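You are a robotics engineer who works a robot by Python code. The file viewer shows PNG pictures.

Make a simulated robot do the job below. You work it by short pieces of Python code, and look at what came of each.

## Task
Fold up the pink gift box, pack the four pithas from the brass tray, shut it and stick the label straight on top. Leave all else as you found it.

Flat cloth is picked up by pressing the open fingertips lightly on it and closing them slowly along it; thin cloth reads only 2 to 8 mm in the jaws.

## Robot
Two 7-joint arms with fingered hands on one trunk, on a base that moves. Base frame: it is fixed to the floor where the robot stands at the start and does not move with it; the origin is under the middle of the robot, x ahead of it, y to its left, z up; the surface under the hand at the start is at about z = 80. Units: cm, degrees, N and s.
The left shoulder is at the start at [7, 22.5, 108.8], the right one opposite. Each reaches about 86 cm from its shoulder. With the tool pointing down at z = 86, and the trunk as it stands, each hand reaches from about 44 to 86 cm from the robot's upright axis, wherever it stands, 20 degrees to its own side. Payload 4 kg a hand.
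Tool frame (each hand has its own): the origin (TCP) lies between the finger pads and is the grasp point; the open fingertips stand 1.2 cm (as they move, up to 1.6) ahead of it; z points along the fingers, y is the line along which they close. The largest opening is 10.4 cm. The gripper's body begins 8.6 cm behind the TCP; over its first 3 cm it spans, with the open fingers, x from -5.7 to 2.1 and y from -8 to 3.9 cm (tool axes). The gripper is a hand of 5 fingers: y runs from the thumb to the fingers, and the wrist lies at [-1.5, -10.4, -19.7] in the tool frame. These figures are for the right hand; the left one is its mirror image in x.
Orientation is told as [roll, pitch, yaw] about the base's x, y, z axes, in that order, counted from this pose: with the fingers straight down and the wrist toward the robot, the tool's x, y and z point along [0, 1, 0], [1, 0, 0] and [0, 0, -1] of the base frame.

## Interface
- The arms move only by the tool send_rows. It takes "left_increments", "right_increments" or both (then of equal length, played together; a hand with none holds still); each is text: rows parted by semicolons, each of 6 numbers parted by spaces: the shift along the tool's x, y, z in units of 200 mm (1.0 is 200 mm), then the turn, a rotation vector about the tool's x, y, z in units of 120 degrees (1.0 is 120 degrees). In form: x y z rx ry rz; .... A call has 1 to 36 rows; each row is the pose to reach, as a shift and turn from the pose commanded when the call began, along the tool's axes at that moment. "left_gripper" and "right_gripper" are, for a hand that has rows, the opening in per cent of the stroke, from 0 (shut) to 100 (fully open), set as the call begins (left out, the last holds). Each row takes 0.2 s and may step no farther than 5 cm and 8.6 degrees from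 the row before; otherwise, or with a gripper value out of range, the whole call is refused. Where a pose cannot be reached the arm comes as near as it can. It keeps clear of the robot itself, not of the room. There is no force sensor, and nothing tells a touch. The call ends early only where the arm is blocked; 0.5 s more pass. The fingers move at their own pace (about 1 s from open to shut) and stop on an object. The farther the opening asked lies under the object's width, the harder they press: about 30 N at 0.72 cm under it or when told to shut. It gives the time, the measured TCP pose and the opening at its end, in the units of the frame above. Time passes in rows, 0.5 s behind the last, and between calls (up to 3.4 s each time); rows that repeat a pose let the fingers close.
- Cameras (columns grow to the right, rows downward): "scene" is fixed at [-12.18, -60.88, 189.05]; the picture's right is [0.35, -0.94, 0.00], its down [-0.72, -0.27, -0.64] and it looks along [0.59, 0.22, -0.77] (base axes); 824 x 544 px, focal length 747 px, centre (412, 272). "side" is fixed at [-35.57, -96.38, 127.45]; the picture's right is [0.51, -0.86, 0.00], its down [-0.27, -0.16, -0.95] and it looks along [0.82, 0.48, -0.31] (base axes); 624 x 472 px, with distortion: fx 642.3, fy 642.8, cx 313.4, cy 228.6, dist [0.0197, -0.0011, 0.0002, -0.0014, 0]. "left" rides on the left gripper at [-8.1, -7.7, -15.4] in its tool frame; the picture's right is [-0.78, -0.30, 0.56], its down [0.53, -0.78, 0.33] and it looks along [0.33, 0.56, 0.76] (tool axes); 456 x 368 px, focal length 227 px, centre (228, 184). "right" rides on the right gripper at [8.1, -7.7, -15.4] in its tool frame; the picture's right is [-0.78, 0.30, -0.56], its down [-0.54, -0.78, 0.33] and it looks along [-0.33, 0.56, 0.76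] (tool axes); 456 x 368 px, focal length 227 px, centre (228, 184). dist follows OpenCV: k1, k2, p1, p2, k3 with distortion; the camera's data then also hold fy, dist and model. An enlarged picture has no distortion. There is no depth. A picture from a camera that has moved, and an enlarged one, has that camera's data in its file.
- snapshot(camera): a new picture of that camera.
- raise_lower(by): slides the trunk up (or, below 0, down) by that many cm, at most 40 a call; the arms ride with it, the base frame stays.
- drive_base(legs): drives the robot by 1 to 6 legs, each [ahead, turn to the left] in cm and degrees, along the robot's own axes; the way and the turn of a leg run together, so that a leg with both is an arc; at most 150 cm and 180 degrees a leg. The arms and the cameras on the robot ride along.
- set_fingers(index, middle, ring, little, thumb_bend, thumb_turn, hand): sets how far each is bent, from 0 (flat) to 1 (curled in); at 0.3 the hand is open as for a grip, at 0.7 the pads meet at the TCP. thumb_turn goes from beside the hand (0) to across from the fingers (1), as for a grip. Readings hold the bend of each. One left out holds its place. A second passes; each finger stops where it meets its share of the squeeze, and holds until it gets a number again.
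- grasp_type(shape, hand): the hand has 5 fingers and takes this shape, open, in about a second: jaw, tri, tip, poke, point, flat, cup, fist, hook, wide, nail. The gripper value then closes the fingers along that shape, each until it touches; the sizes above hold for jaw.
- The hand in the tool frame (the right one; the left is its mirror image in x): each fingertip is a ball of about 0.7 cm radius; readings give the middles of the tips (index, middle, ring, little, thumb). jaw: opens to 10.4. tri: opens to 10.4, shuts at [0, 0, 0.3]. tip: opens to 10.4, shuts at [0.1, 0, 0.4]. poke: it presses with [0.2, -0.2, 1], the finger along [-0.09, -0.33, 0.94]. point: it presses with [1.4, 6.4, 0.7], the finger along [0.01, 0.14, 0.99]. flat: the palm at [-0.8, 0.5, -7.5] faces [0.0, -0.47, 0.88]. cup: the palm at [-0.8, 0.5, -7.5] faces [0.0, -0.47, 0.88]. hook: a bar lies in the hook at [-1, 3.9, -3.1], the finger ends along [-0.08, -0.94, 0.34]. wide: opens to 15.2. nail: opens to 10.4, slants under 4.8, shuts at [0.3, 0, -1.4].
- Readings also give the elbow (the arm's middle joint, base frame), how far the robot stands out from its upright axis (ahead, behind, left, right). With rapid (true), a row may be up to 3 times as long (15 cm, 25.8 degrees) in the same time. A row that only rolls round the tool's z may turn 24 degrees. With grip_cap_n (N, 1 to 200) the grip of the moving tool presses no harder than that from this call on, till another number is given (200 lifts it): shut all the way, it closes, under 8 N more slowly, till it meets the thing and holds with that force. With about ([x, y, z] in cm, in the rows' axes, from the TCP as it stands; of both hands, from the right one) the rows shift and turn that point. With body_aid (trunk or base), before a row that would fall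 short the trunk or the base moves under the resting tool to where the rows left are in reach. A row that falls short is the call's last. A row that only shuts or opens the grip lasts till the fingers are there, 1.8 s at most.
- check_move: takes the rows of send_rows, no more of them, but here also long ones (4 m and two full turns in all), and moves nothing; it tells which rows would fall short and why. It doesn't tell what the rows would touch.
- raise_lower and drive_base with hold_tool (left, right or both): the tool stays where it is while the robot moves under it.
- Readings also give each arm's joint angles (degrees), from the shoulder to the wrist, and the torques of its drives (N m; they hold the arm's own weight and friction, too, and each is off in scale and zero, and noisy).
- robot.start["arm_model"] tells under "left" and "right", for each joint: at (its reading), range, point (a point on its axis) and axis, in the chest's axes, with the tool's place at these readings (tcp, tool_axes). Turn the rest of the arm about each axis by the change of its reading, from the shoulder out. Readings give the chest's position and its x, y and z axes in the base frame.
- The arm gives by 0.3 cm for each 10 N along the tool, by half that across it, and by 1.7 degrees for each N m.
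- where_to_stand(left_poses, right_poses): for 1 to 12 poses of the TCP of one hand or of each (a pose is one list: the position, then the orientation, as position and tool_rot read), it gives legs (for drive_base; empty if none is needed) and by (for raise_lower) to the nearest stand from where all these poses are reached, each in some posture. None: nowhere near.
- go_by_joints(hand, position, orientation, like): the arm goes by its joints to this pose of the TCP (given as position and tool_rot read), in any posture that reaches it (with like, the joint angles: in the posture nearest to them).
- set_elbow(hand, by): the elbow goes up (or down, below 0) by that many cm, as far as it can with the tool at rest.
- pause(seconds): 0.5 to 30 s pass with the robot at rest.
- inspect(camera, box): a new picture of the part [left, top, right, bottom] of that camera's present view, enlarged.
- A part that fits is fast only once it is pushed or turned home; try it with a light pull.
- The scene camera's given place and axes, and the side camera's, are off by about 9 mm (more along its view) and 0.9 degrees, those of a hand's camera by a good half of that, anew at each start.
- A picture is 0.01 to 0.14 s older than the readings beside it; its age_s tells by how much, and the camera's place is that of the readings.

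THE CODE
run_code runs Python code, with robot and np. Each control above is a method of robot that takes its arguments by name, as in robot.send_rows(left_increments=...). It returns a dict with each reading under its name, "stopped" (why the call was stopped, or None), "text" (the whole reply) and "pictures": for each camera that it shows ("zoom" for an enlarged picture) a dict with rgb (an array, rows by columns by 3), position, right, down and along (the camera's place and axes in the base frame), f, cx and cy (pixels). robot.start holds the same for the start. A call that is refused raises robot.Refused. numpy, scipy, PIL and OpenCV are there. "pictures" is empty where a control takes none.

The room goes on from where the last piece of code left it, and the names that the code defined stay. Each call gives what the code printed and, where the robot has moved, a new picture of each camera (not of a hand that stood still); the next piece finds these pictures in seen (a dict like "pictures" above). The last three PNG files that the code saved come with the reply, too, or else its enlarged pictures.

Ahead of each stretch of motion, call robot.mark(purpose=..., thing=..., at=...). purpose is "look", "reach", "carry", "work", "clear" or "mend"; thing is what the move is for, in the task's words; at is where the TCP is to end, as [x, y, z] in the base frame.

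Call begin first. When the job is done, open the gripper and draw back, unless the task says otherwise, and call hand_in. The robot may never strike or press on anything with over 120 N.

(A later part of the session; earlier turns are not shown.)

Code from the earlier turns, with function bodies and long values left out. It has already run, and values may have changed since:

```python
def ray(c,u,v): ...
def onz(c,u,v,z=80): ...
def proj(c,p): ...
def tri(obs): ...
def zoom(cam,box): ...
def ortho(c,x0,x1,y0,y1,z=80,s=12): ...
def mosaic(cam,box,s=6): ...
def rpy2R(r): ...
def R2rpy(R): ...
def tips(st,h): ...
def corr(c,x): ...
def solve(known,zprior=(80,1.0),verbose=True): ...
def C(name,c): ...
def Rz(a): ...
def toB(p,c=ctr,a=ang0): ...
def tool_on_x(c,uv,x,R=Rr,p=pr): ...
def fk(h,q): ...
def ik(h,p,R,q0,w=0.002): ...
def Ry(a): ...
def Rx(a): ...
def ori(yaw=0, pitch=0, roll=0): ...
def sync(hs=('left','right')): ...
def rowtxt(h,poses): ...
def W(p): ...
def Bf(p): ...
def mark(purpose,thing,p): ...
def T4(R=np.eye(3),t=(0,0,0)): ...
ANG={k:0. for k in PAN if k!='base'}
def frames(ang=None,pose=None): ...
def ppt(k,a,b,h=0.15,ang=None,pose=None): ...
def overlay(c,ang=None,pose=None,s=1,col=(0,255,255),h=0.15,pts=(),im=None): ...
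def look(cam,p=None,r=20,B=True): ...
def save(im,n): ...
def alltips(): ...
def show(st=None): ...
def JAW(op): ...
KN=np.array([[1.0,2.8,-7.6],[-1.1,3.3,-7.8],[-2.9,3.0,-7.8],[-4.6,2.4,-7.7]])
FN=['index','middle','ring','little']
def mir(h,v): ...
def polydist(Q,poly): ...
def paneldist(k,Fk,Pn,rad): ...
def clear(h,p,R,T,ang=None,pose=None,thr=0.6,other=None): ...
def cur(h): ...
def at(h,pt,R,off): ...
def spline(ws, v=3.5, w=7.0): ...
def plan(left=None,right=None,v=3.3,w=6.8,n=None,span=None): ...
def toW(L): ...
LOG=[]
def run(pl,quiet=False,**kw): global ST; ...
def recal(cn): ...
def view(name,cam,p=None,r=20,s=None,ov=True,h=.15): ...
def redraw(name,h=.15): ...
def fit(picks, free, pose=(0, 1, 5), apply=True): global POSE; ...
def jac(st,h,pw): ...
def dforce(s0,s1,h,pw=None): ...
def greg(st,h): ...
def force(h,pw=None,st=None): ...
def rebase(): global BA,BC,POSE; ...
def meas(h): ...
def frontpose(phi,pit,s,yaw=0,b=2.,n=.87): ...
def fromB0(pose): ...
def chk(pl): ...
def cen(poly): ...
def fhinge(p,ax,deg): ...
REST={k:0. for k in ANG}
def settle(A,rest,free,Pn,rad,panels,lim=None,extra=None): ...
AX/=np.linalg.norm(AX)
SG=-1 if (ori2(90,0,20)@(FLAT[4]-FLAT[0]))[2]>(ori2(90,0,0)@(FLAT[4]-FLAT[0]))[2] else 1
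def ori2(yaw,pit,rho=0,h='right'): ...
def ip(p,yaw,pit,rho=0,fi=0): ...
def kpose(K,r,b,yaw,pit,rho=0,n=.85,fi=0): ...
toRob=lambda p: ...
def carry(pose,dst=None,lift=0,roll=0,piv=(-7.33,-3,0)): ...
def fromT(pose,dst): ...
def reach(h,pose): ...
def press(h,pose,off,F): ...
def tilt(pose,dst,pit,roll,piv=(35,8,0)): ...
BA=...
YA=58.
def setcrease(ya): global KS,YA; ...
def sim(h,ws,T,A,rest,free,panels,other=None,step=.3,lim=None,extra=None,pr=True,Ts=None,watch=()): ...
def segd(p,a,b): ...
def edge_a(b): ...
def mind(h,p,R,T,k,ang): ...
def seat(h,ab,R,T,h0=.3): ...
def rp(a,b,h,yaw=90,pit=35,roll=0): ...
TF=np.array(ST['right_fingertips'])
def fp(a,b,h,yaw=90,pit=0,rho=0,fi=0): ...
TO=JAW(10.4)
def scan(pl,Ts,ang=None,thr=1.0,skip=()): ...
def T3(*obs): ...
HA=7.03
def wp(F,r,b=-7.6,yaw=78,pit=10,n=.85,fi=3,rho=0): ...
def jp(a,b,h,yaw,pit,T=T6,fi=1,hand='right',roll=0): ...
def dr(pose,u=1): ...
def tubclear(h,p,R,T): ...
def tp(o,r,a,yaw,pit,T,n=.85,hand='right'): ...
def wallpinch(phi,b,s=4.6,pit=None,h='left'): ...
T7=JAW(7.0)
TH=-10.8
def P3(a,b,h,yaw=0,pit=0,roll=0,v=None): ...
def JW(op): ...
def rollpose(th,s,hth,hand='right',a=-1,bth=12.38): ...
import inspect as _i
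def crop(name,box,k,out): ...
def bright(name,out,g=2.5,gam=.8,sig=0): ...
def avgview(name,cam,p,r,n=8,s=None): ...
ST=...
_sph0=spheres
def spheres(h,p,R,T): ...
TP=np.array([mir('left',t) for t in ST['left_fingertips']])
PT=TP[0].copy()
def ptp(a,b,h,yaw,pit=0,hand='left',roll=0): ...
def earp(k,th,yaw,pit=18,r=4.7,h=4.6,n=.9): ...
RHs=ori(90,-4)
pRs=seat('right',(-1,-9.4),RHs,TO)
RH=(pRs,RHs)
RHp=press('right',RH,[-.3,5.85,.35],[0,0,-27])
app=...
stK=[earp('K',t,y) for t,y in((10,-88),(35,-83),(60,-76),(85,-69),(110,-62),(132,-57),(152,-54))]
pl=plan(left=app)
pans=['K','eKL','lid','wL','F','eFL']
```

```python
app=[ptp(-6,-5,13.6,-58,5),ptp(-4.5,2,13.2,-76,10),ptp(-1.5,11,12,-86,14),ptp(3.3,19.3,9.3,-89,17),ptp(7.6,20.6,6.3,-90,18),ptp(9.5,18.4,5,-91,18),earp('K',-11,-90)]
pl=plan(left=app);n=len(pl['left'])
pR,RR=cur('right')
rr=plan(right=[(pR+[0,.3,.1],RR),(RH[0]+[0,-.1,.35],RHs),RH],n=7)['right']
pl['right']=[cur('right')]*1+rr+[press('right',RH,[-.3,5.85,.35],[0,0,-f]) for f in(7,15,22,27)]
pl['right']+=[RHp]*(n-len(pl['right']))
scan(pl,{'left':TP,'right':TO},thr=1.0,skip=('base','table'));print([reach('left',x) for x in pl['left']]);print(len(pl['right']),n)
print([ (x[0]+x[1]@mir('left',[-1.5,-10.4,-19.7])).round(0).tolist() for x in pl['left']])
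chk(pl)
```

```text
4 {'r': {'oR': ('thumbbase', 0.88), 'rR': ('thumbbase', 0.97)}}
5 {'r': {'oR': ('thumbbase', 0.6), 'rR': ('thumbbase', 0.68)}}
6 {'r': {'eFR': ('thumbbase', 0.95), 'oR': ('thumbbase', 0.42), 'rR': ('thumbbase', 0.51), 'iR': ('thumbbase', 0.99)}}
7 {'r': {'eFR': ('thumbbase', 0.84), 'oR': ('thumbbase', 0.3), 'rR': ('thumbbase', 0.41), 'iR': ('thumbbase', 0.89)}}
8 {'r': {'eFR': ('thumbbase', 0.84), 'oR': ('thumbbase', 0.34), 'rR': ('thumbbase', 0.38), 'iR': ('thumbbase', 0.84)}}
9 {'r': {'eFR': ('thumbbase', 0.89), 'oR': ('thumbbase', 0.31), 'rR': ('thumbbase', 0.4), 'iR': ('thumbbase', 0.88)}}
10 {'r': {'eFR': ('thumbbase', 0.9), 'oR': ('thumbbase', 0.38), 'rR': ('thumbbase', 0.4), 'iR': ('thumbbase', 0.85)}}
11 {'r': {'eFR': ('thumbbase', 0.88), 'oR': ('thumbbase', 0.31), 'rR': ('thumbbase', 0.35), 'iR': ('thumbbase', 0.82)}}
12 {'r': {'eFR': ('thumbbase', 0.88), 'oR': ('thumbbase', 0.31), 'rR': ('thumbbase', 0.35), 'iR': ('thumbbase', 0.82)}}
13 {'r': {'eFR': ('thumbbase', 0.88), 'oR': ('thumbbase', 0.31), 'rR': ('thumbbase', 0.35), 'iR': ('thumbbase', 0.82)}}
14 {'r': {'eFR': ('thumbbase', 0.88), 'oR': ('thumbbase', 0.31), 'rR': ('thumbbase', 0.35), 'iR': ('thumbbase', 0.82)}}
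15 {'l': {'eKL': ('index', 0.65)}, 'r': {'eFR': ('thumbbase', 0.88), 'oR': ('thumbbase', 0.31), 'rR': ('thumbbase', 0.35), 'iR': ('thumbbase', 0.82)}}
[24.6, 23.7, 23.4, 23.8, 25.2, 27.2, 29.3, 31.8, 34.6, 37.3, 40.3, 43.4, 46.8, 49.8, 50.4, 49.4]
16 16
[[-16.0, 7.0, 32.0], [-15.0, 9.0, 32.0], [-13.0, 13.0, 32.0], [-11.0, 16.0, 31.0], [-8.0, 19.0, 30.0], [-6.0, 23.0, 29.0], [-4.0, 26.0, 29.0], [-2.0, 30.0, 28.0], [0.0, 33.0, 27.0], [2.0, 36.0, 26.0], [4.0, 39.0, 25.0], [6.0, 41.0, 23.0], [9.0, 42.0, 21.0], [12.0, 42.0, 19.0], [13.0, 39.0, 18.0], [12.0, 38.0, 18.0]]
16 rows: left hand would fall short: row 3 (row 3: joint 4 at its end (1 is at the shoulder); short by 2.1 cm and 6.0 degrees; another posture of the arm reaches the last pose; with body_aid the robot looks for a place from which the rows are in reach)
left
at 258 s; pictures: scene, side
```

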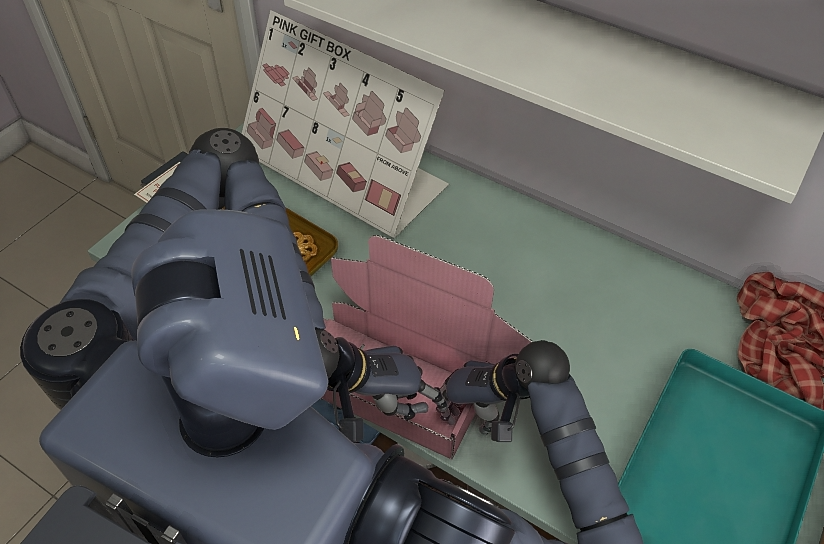

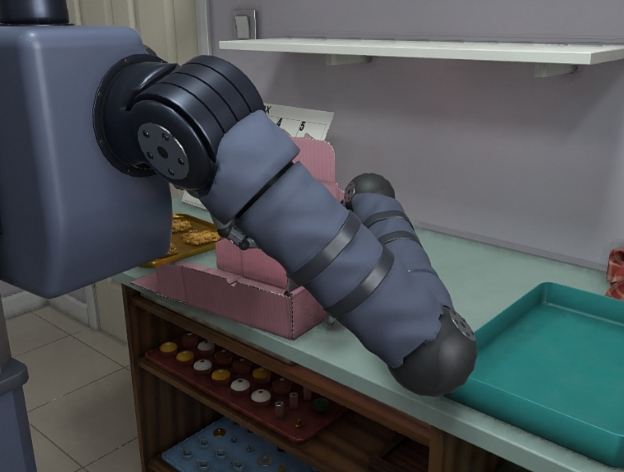

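```python
app=[ptp(-5.6,-7.4,13.0,-57,4),ptp(-3.8,-2.5,12.6,-75,8),ptp(-1.8,5,12.2,-85,12),ptp(0,12.5,11.5,-88,15),ptp(3.6,19.3,9.0,-89,17),ptp(7.6,20.6,6.3,-90,18),ptp(9.5,18.4,5,-91,18),earp('K',-12,-90)]
pl=plan(left=app);n=len(pl['left'])
RHs=ori(90,-3);pRs=seat('right',(-1,-9.6),RHs,TO);RH=(pRs,RHs);RHp=press('right',RH,[-.3,5.85,.35],[0,0,-27])
rr=plan(right=[(pR+[0,.3,.1],RR),(RH[0]+[0,-.1,.35],RHs),RH],n=7)['right']
pl['right']=[cur('right')]*2+rr+[press('right',RH,[-.3,5.85,.35],[0,0,-f]) for f in(7,15,22,27)]
pl['right']+=[RHp]*(n-len(pl['right']))
scan(pl,{'left':TP,'right':TO},thr=0.8,skip=('base','table','oR','rR','eFR','iR'));print([reach('left',x) for x in pl['left']]);print(len(pl['right']),n)
if chk(pl):
    mark('reach','pink gift box: back left ear',app[-1][0])
    run(pl,right_gripper=100);print(force('right'),Bf(ST['left_elbow']))
    view('l1','left',[5,14,4],9);view('r1','right',[2,13,4],11)
```

```text
9 {'l': {'wL': ('palm', 0.63)}}
16 {'l': {'eKL': ('index', 0.73)}}
[25.2, 25.2, 25.5, 26.2, 27.4, 28.8, 30.4, 32.4, 33.9, 35.7, 37.9, 40.6, 43.5, 46.9, 49.8, 50.4, 49.4]
17 17
17 rows: ok
t 264.2 stopped None
left B [10.65 21.56  2.45] rpy [  0.2 -18.5 -90.2] err [ 0.05  0.06 -0.21] [-0.5 -0.2 -0.1] open 9.62 point [0.29, 1.0, 1.0, 1.0, 0.99, 0.87]
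   tips [[9.19, 15.69, 4.44], [11.52, 24.05, 7.73], [13.07, 24.52, 8.18], [14.34, 24.62, 8.37], [8.9, 19.47, 6.06]]
   q [38.7, 50.0, -48.6, 84.9, 114.2, -66.8, -78.8] tau [11.16, 5.18, 7.11, 3.28, 0.59, 0.04, -0.02]
right B [-1.2  -9.86  1.83] rpy [-1.5  2.6 90.4] err [-0.32  1.01  1.77] [ 4.8 -1.1  0.6] open 9.6 jaw [0.31, 0.28, 0.3, 0.3, 0.34, 0.97]
   tips [[-1.84, -4.09, 1.28], [-0.07, -3.7, 1.33], [1.5, -3.82, 1.64], [3.04, -4.1, 3.52], [-1.19, -15.89, 1.88]]
   q [21.2, 39.5, -35.6, 118.4, 69.3, -81.2, -43.2] tau [1.12, 17.82, -0.83, -4.47, -2.97, -3.72, -0.26]
(array([ -2.5, -16.2, -23.9]), array([ 0.89,  3.55, -0.68,  0.21, -0.01,  0.1 ,  0.08])) [-15.89170941  49.39316181  20.69460014]
at 268 s; pictures: scene, right, left, side, l1.png, r1.png
```

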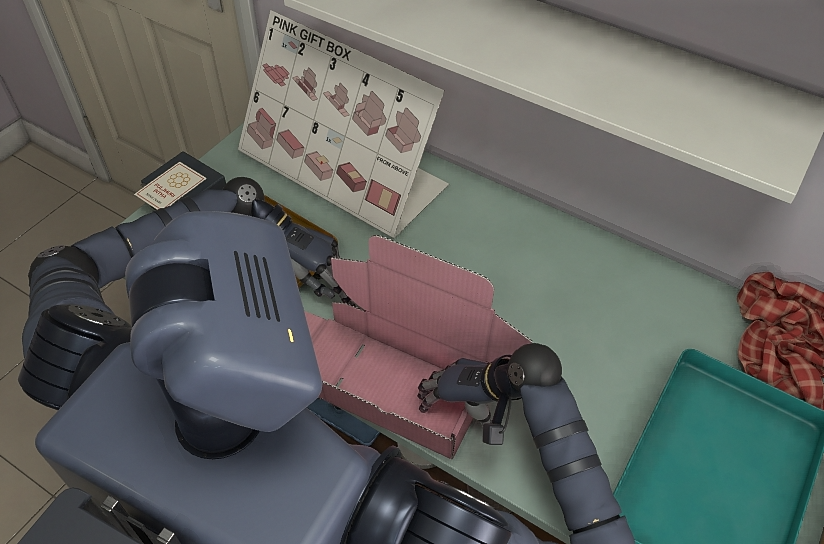

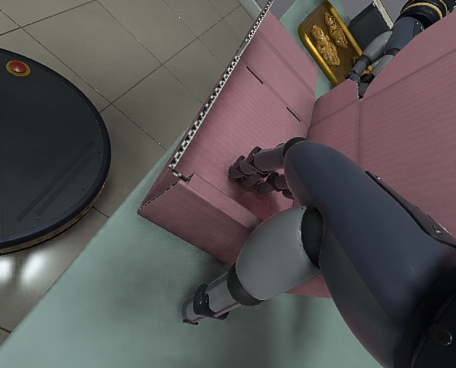

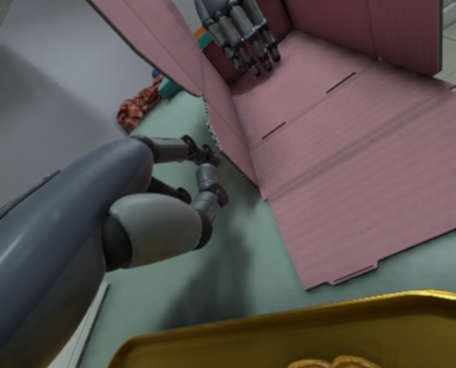

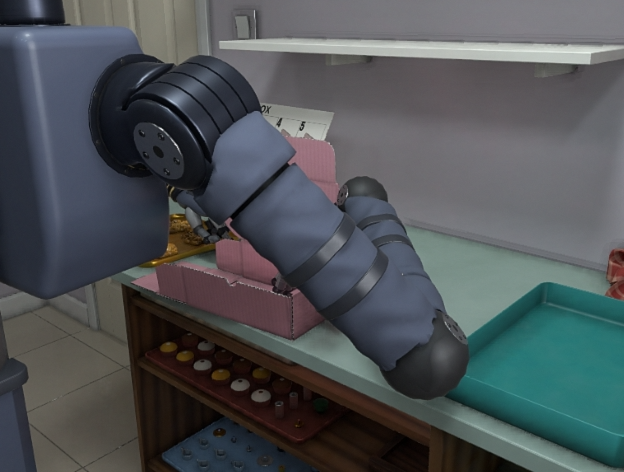

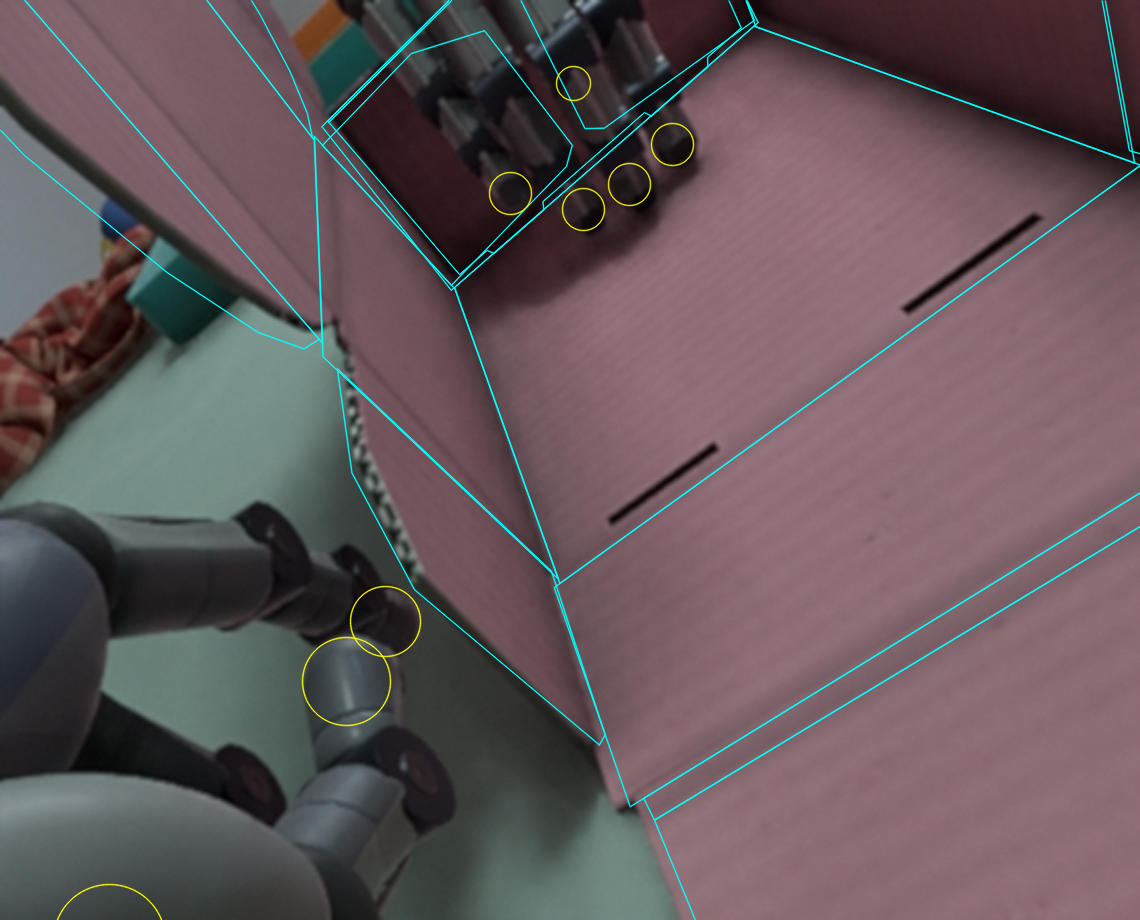

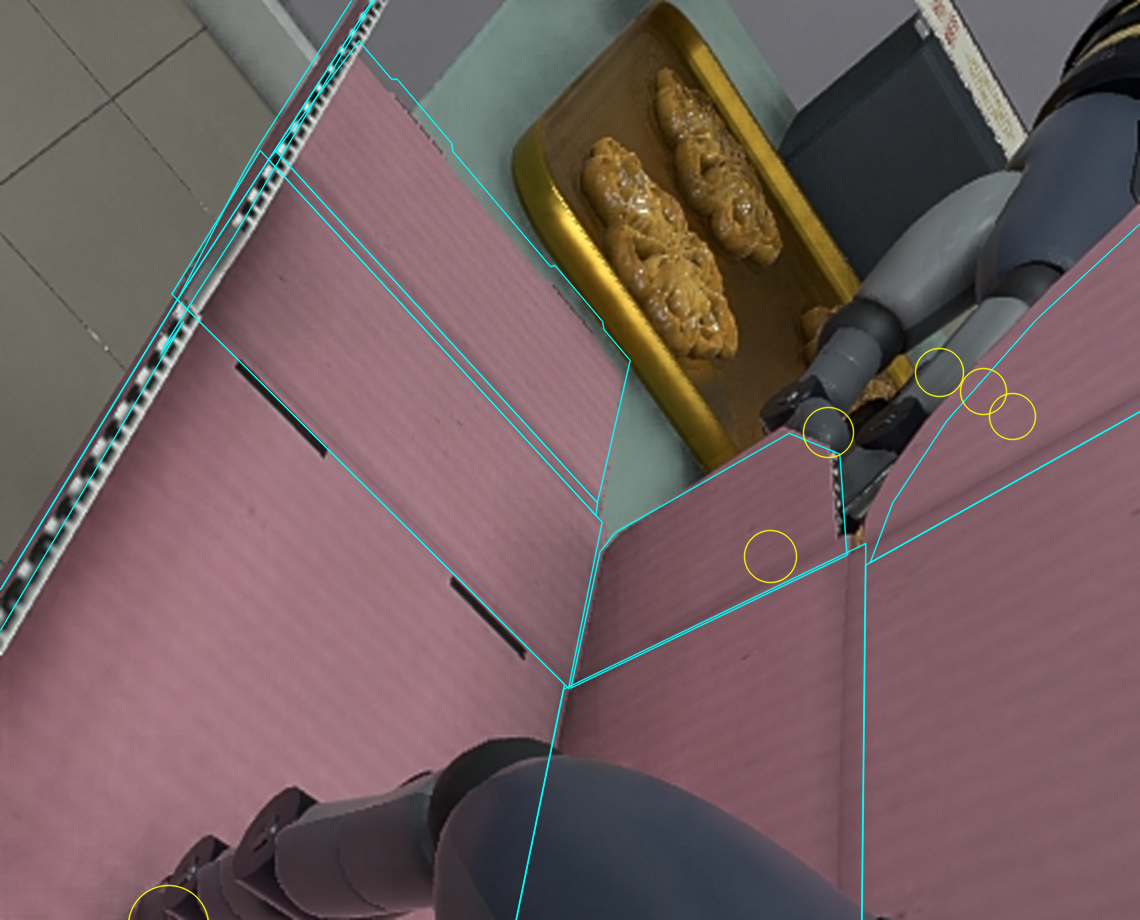

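```python
ANG['K']=87.5
stK=[earp('K',t,y) for t,y in((10,-88),(35,-83),(60,-76),(85,-68),(110,-60),(132,-54),(156,-50))]
pl=plan(left=stK,v=2.0);pl['left']+=[pl['left'][-1]]*2;n=len(pl['left'])
RHq=(RHp[0]+[0.1,.55,0],RHp[1]);pl['right']=[(RHp[0]+[0.05,.3,0],RHp[1])]+[RHq]*(n-1)
print(clear('left',*stK[-1],TP,ang={'eKL':170},thr=1.6),[reach('left',x) for x in pl['left']])
if chk(pl):
    mark('work','pink gift box: fold the back left ear in',stK[-1][0])
    run(pl);print(force('right'),force('left'),Bf(ST['left_elbow']))
    ANG['eKL']=148
    view('l1','left',[3,9,4],9);view('r1','right',[2,11,4],11)
```

```text
{'eKL': ('index_tip', 1.23), 'wL': ('palm', 0.72)} [48.7, 46.7, 44.2, 41.5, 38.8, 36.2, 33.8, 32.2, 31.3, 31.4, 31.4, 31.4]
12 rows: ok
t 273.1 stopped None
left B [ 1.92 12.66  2.62] rpy [  0.2 -18.2 -50.2] err [ 0.19 -0.05 -0.04] [-0.  -0.3 -0.1] open 9.62 point [0.29, 1.0, 1.0, 1.0, 0.99, 0.87]
   tips [[4.67, 7.1, 4.63], [1.0, 15.1, 7.91], [1.89, 16.46, 8.36], [2.8, 17.34, 8.56], [1.94, 9.92, 6.22]]
   q [12.7, 54.4, -44.6, 128.4, 37.3, -37.8, 10.7] tau [6.87, 5.63, 4.67, 4.66, -0.17, 1.09, -0.06]
right B [-0.95 -9.42  1.94] rpy [-1.6  2.7 90.4] err [-0.17  0.9   1.88] [ 4.7 -1.2  0.6] open 9.58 jaw [0.31, 0.31, 0.3, 0.3, 0.34, 0.97]
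   tips [[-1.59, -3.64, 1.38], [0.05, -3.63, 1.32], [1.75, -3.37, 1.75], [3.29, -3.65, 3.63], [-1.08, -15.39, 2.0]]
   q [21.8, 38.7, -36.1, 118.4, 68.6, -81.6, -42.5] tau [0.83, 16.78, -1.18, -4.9, -2.98, -3.41, -0.33]
(array([ -1.2, -14. , -26.3]), array([ 0.81,  3.28, -0.58,  0.11,  0.03,  0.08,  0.01])) (array([-0.2,  0. ,  1.2]), array([ 0.19, -1.26,  0.16,  0.15,  0.  , -0.05, -0.03])) [-25.47923782  51.04491818  18.34460014]
at 276 s; pictures: scene, left, side, l1.png, r1.png
```

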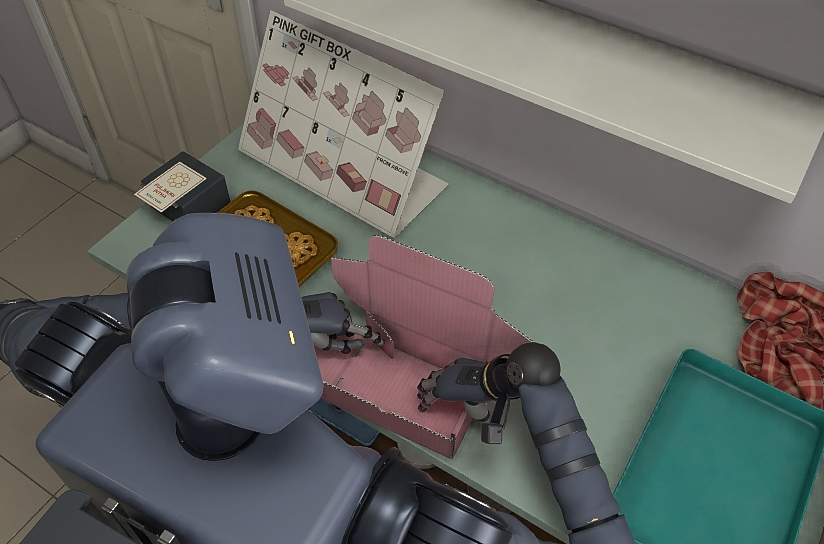

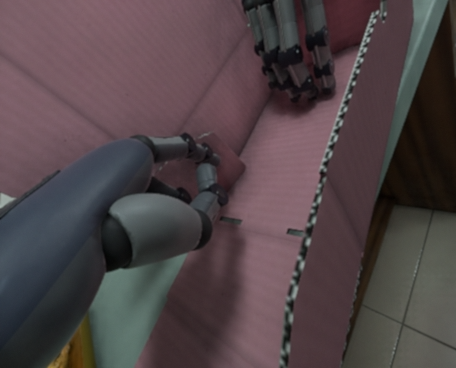

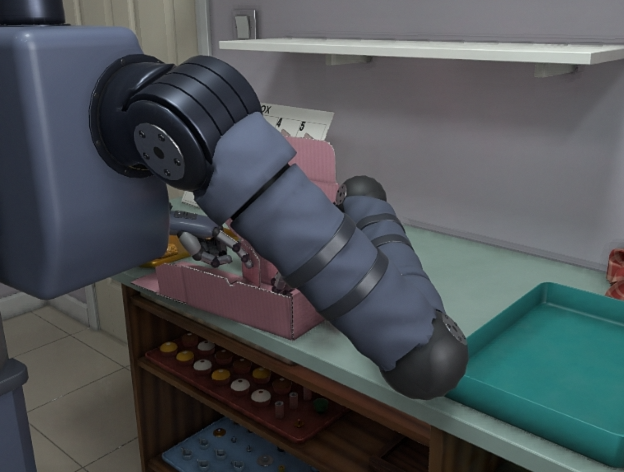

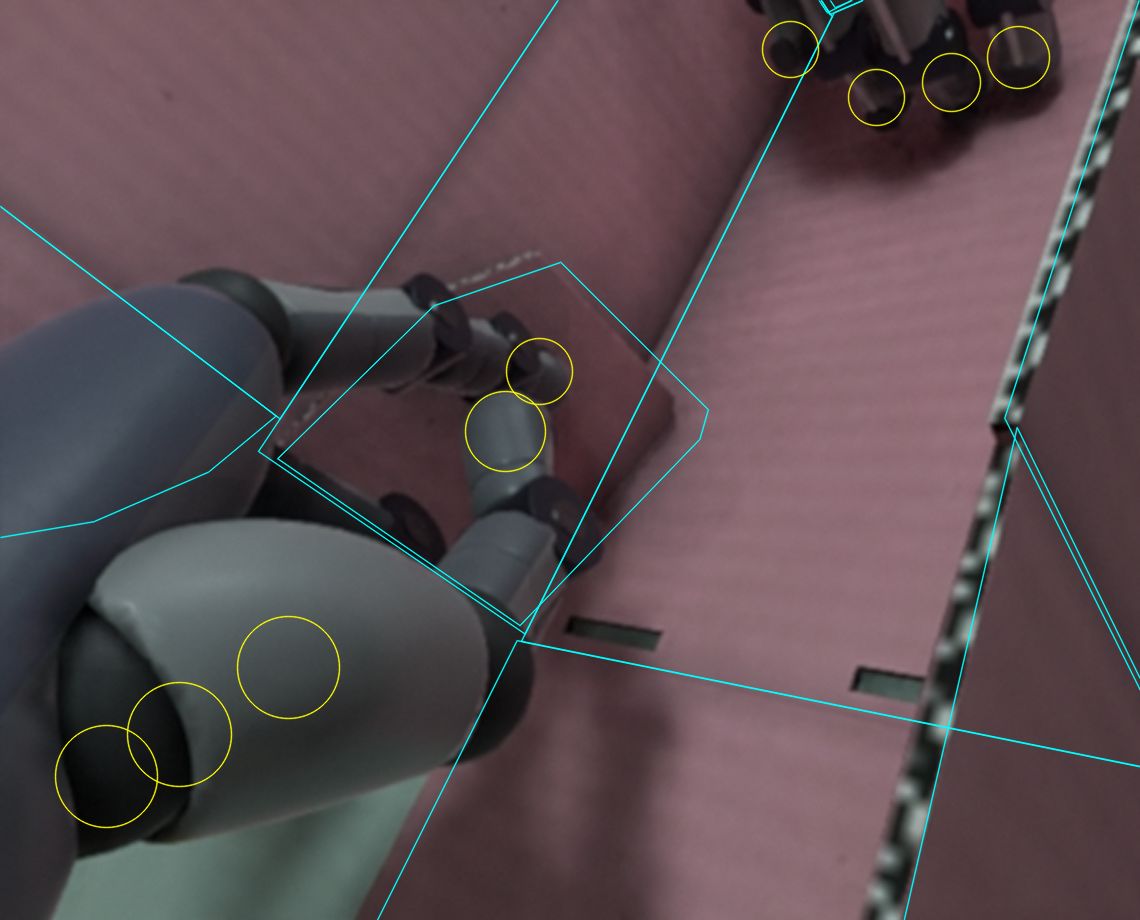

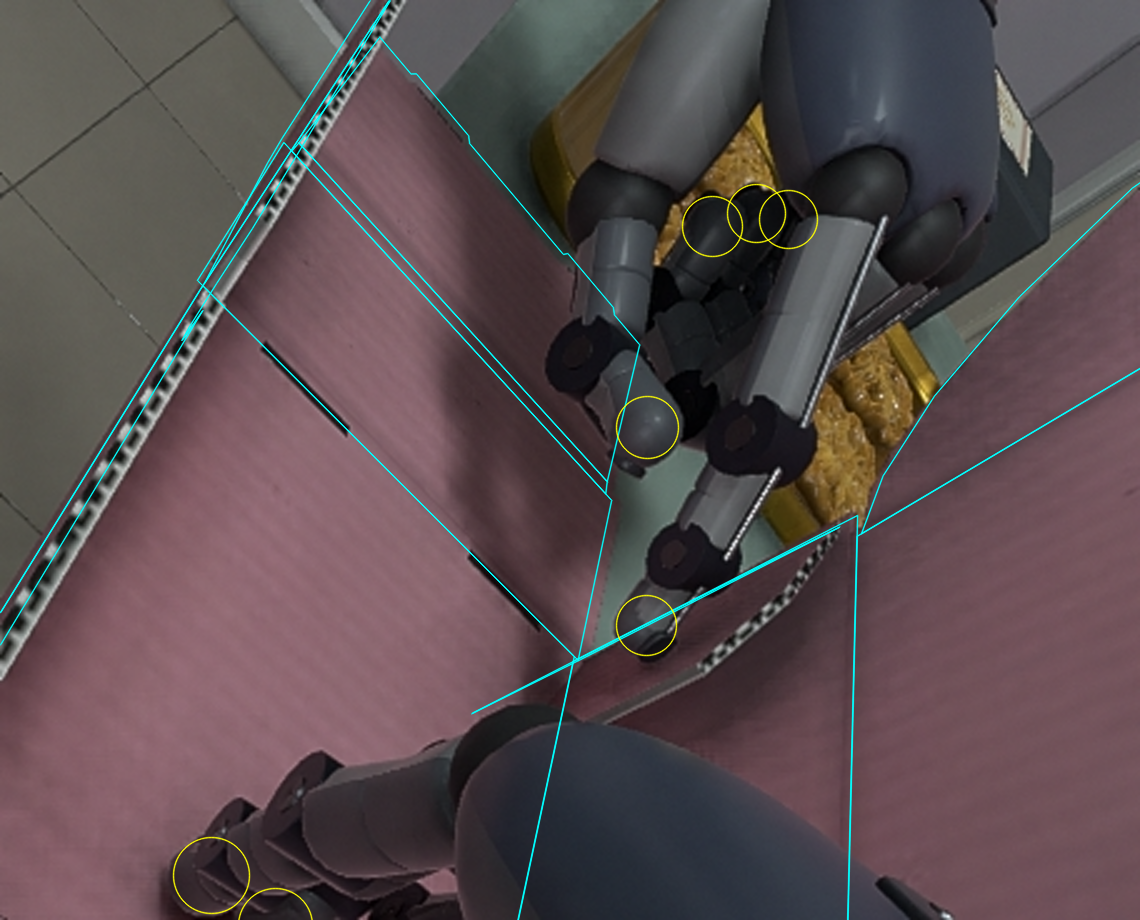

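```python
ANG['eKL']=85;REST['eKL']=85
loop=[ptp(2.9,9.0,4.7,-58,18),ptp(1.2,13.2,5.0,-72,18),ptp(-2.0,18.0,5.6,-84,18),ptp(-5.8,20.2,5.7,-90,18),ptp(-8.9,19.6,5.1,-92,18),ptp(-9.7,17.2,4.7,-92,18)]
stF=[earp('F',t,y) for t,y in((-8,-92),(15,-92),(40,-92),(65,-93),(90,-95),(115,-98),(137,-101),(157,-104))]
pl=plan(left=loop);scan(pl,{'left':TP,'right':TO},thr=1.3)
A,rest=sim('left',[loop[-1]]+stF,TP,ANG,dict(REST,eFL=-1,eKL=85),['eFL','eKL'],pans,watch=[('eFL','index_tip')])
for x in stF: print(clear('left',*x,TP,ang={'eFL':175},thr=1.6),reach('left',x))
pl=plan(left=loop+[x+(2.2,) for x in stF]);pl['left']+=[pl['left'][-1]]*2
chk(pl)
```

```text
0 {'l': {'eKL': ('thumb', -0.68), 'wL': ('palm', 1.07)}}
1 {'l': {'eKL': ('index', -0.15)}}
2 {'l': {'eKL': ('index_tip', -0.66)}}
3 {'l': {'eKL': ('index_tip', 1.1)}}
7 {'l': {'eFL': ('index_tip', 1.07)}}
8 {'l': {'eFL': ('index', 0.79)}}
1 {'eFL': -1, 'eKL': 85} {} low 3.9 [[-11.6, 15.8, -1.2]]
2 {'eFL': 17, 'eKL': 85} {'eFL:index': 0.3} low 3.9 [[-11.5, 15.9, -0.8]]
3 {'eFL': 40, 'eKL': 85} {'eFL:index_tip': 0.9} low 3.9 [[-11.3, 15.9, -0.7]]
4 {'eFL': 64, 'eKL': 85} {'eFL:index_tip': 1.3} low 3.9 [[-11.1, 16.0, -0.7]]
5 {'eFL': 89, 'eKL': 85} {'eFL:index_tip': 1.3} low 3.9 [[-11.0, 16.0, -0.7]]
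6 {'eFL': 114, 'eKL': 85} {'eFL:index_tip': 1.3} low 3.9 [[-11.0, 16.0, -0.7]]
7 {'eFL': 136, 'eKL': 85} {'eKL:ring': 0.0, 'eFL:index_tip': 1.3} low 3.9 [[-11.1, 16.0, -0.7]]
8 {'eFL': 156, 'eKL': 98} {'eKL:little': 0.3, 'eFL:index_tip': 1.3} low 3.9 [[-11.2, 15.9, -0.7]]
{} 35.3
{} 36.8
{} 38.2
{} 39.4
{} 40.2
{} 40.7
{'eKL': ('ring', -0.01)} 40.7
{'eFL': ('index_tip', 1.51), 'eKL': ('little', -0.69)} 40.5
18 rows: ok
at 279 s; pictures: scene, left, side
```

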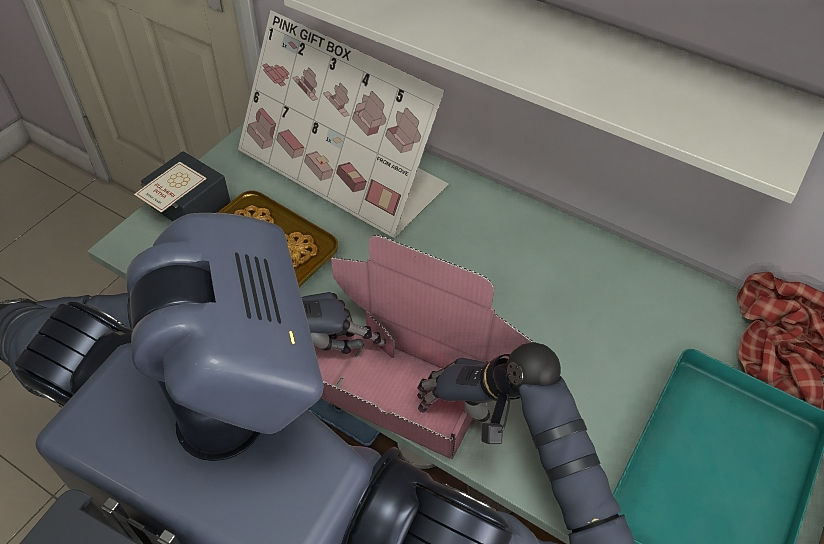

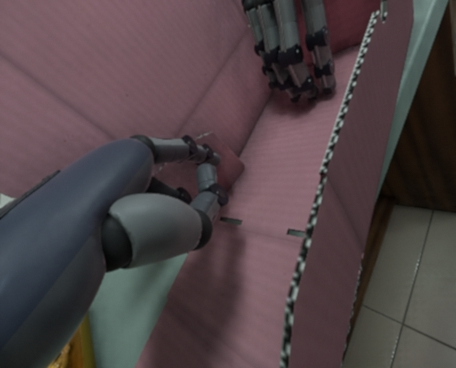

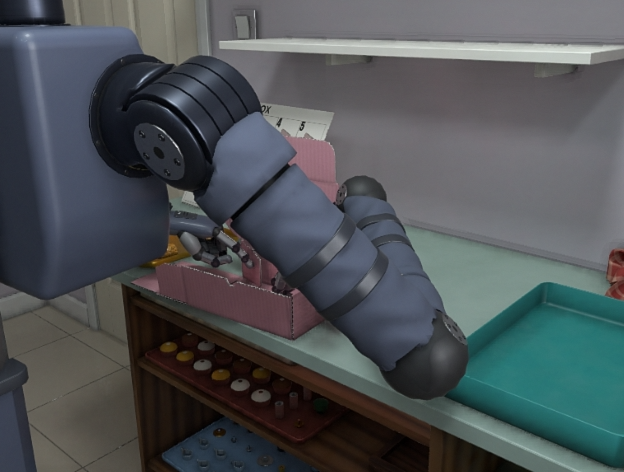

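```python
stF=[earp('F',t,y) for t,y in((-8,-92),(15,-92),(40,-92),(65,-92),(90,-93),(112,-94),(132,-95),(150,-96))]
pl=plan(left=loop+[x+(2.2,) for x in stF]);pl['left']+=[pl['left'][-1]]*1
if chk(pl):
    mark('work','pink gift box: fold the front left ear in',stF[-1][0])
    run(pl);print(force('right'),force('left'),Bf(ST['left_elbow']))
    ANG['eFL']=150
    view('l1','left',[-2,9,4],9);view('r1','right',[0,11,4],11)
```

```text
17 rows: ok
t 285.3 stopped None
left B [-2.42 13.37  2.76] rpy [  0.4 -18.2 -96. ] err [-0.2   0.08  0.1 ] [-0.2 -0.4  0.2] open 9.62 point [0.28, 1.0, 1.0, 1.0, 0.99, 0.87]
   tips [[-4.31, 7.63, 4.88], [-1.33, 15.73, 8.06], [0.25, 16.05, 8.51], [1.53, 16.01, 8.71], [-4.38, 11.45, 6.35]]
   q [34.7, 58.0, -60.0, 114.2, 106.6, -49.6, -65.8] tau [8.23, 5.03, 5.31, 3.73, 0.77, 0.21, -0.07]
right B [-1.17 -9.6   1.89] rpy [-1.6  2.8 90.4] err [-0.39  0.72  1.83] [ 4.6 -1.2  0.6] open 9.59 jaw [0.31, 0.3, 0.3, 0.3, 0.34, 0.97]
   tips [[-1.81, -3.83, 1.31], [-0.1, -3.63, 1.3], [1.53, -3.55, 1.69], [3.07, -3.83, 3.57], [-1.3, -15.57, 1.96]]
   q [21.8, 38.8, -36.0, 118.5, 68.8, -81.7, -42.5] tau [1.03, 15.42, -1.37, -4.39, -2.76, -2.67, -0.28]
(array([ -0. , -10.5, -26.6]), array([ 0.72,  3.48, -0.59,  0.15, -0.01,  0.1 ,  0.09])) (array([-1. ,  0.3,  0.9]), array([-0.28, -1.28,  0.46,  0.29, -0.05, -0.07, -0.07])) [-19.57039401  52.12698325  22.60460014]
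at 289 s; pictures: scene, left, side, l1.png, r1.png
```

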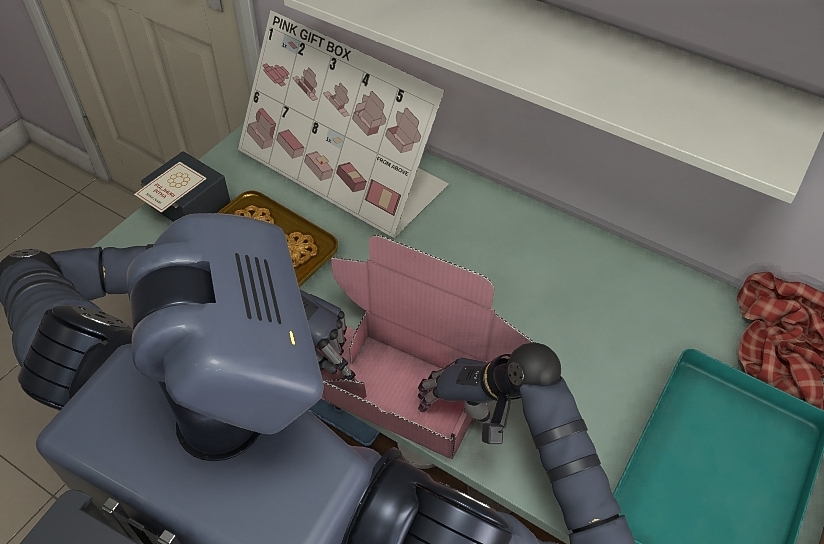

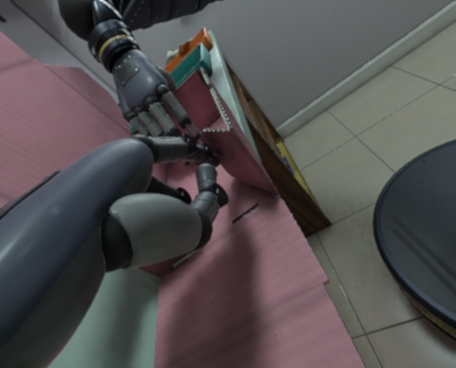

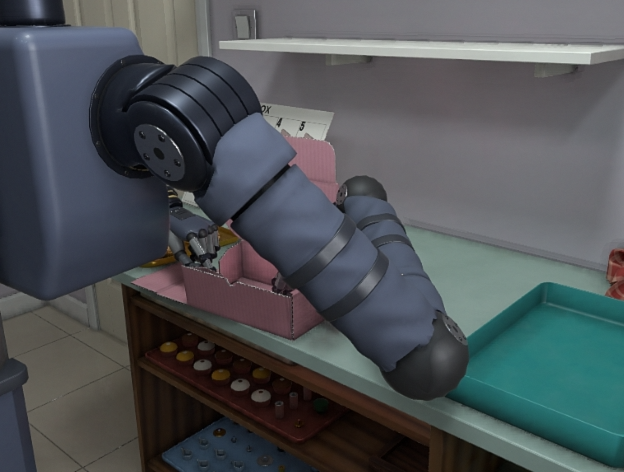

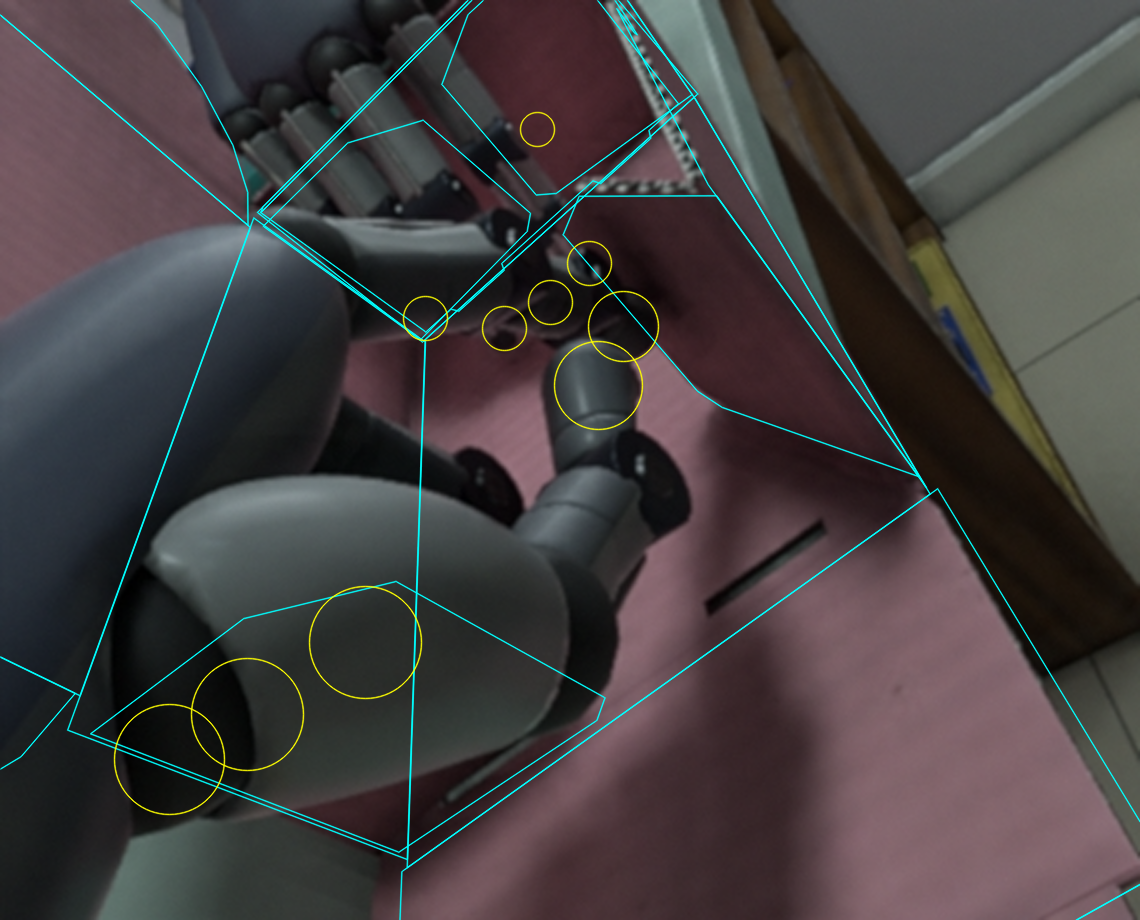

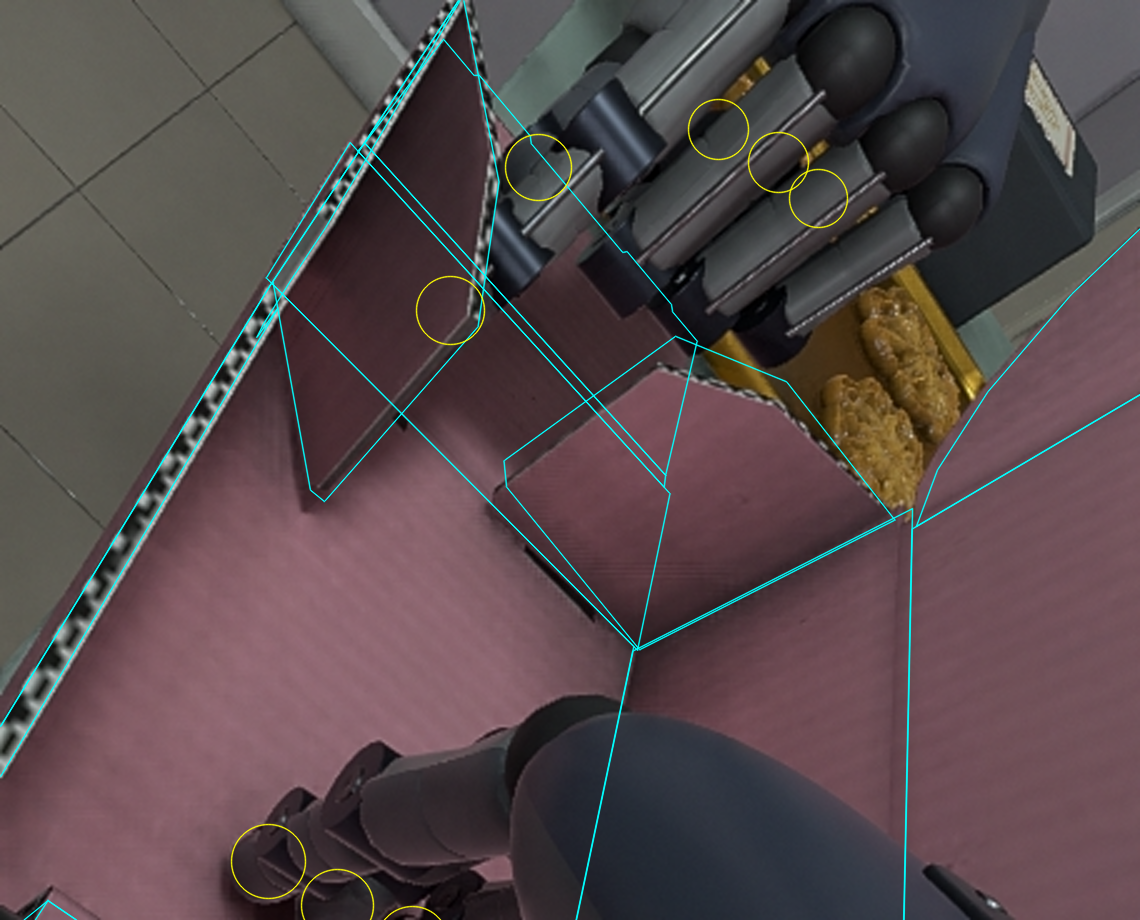

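```python
for L in LOG[-22:-7]:
    R=Rz(BA).T@rpy2R(L['right_tool_rot']);t=Bf(tips(L,'right'))
    print(L['time_s'],Bf(L['right_position']).round(1),R2rpy(R).round(0),L['right_opening'],L['right_shape'],'mid',t[1].round(1),'th',t[4].round(1),'q',L['right_joint angles'],Bf(L['right_elbow']).round(0))
print(TH,TF,T7)
view('l2','left',None,ov=False);view('d1','side',[-5,20,0],18,ov=True)
```

```text
216.6 [-21.4 -26.   -5.9] [ -0. -48.  28.] 10.29 jaw mid [-17.1 -25.   -1.8] th [-24.9 -27.8 -10.4] q [-54.6, -1.2, 34.1, 103.5, 128.7, -69.6, -122.2] [-58. -20.  17.]
217.6 [-21.4 -26.   -5.9] [ -0. -48.  28.] 10.29 jaw mid [-17.1 -25.   -1.8] th [-24.8 -27.8 -10.4] q [-54.6, -1.2, 34.1, 103.5, 128.7, -69.6, -122.2] [-58. -20.  17.]
218.9 [-21.4 -26.1  -6. ] [ -0. -48.  28.] 10.29 jaw mid [-17.1 -25.   -1.9] th [-24.9 -27.8 -10.4] q [-54.6, -1.2, 34.1, 103.6, 128.7, -69.5, -122.1] [-58. -20.  17.]
221.5 [-16.1 -22.6  -6. ] [ -0. -48.  35.] 7.22 jaw mid [-12.8 -21.6  -3. ] th [-18.2 -24.2  -9.4] q [-48.6, 3.5, 27.3, 106.0, 122.2, -64.4, -116.8] [-56. -22.  15.]
224.8 [ -8.7 -17.2   6.9] [ -0. -49.  65.] 7.35 jaw mid [ -6.3 -14.7  10. ] th [ -9.7 -19.6   3.5] q [-34.6, 28.8, 18.5, 120.7, 119.0, -66.1, -87.4] [-47. -36.  13.]
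228.5 [ -1.3 -15.8   7.7] [ -0. -47.  93.] 7.28 jaw mid [ -0.4 -12.6  10.7] th [ -1.1 -18.5   4.4] q [2.3, 38.6, -4.8, 97.8, 122.6, -85.4, -84.0] [-30. -41.  12.]
230.0 [ -1.1 -11.8   9. ] [ -1. -48.  91.] 7.17 jaw mid [-0.  -8.8 12.1] th [ -1.  -14.4   5.7] q [2.5, 35.6, -6.8, 103.1, 119.3, -79.4, -79.9] [-30. -39.  11.]
231.3 [-1.1 -9.6  7.7] [ -1. -40.  91.] 7.37 jaw mid [ 0.  -5.9 10.4] th [ -0.9 -12.7   4.8] q [4.5, 36.1, -11.7, 107.3, 110.7, -75.1, -74.5] [-29. -39.  11.]
232.6 [ -1.2 -10.    7.1] [ -1. -40.  91.] 7.33 jaw mid [-0.2 -6.3  9.6] th [ -1.1 -13.2   4.1] q [3.8, 36.6, -11.3, 106.9, 110.4, -75.3, -75.4] [-29. -39.  12.]
239.0 [ -1.2 -10.3   7.5] [  0. -41.  90.] 7.28 jaw mid [-0.1 -6.7 10. ] th [ -1.  -13.3   4.5] q [3.3, 36.8, -10.2, 107.4, 112.1, -75.8, -75.1] [-29. -39.  11.]
240.2 [-1.1 -9.6  5.7] [  0. -31.  90.] 6.24 jaw mid [ 0.1 -5.9  7.5] th [ -1.  -12.4   3.7] q [6.4, 38.7, -15.4, 110.8, 102.2, -73.6, -68.4] [-28. -40.  12.]
242.1 [ -1.3 -10.    4.6] [ -0. -15.  90.] 4.3 jaw mid [-0.1 -6.9  5. ] th [ -1.2 -12.4   3.6] q [13.0, 41.3, -23.1, 116.0, 87.9, -75.3, -55.4] [-25. -41.  13.]
245.8 [ -1.1 -11.3   3.9] [ 0. -2. 90.] 1.47 jaw mid [-0.  -9.9  3.8] th [ -1.2 -11.8   3.9] q [19.7, 42.0, -29.6, 118.9, 77.7, -81.7, -45.7] [-22. -41.  15.]
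248.1 [ -1.2 -11.4   3.7] [-0.  5. 90.] 1.42 jaw mid [ -0.1 -10.1   3.5] th [ -1.1 -12.    3.7] q [23.7, 40.5, -34.1, 120.0, 71.5, -85.9, -40.6] [-21. -41.  15.]
249.2 [ -1.  -11.2   2.4] [-0.  5. 90.] 1.32 jaw mid [ 0.1 -9.9  2.1] th [ -1.  -11.8   2.3] q [22.4, 40.3, -34.9, 118.8, 70.2, -84.3, -42.1] [-22. -40.  14.]
-10.8 [[ 1.26  9.56 -2.4 ]
 [-1.11 10.34 -1.61]
 [-3.26  9.75 -2.42]
 [-5.56  7.41 -3.3 ]
 [ 4.04  5.71 -4.67]] [[ 0.6         4.16634615  0.64075444]
 [-1.1         4.17980769  0.70806213]
 [-2.76730769  4.26634615  0.30806213]
 [-4.26730769  4.16346154 -1.36309172]
 [ 0.         -4.23269231  0.54075444]]
at 293 s; pictures: l2.png, d1.png
```

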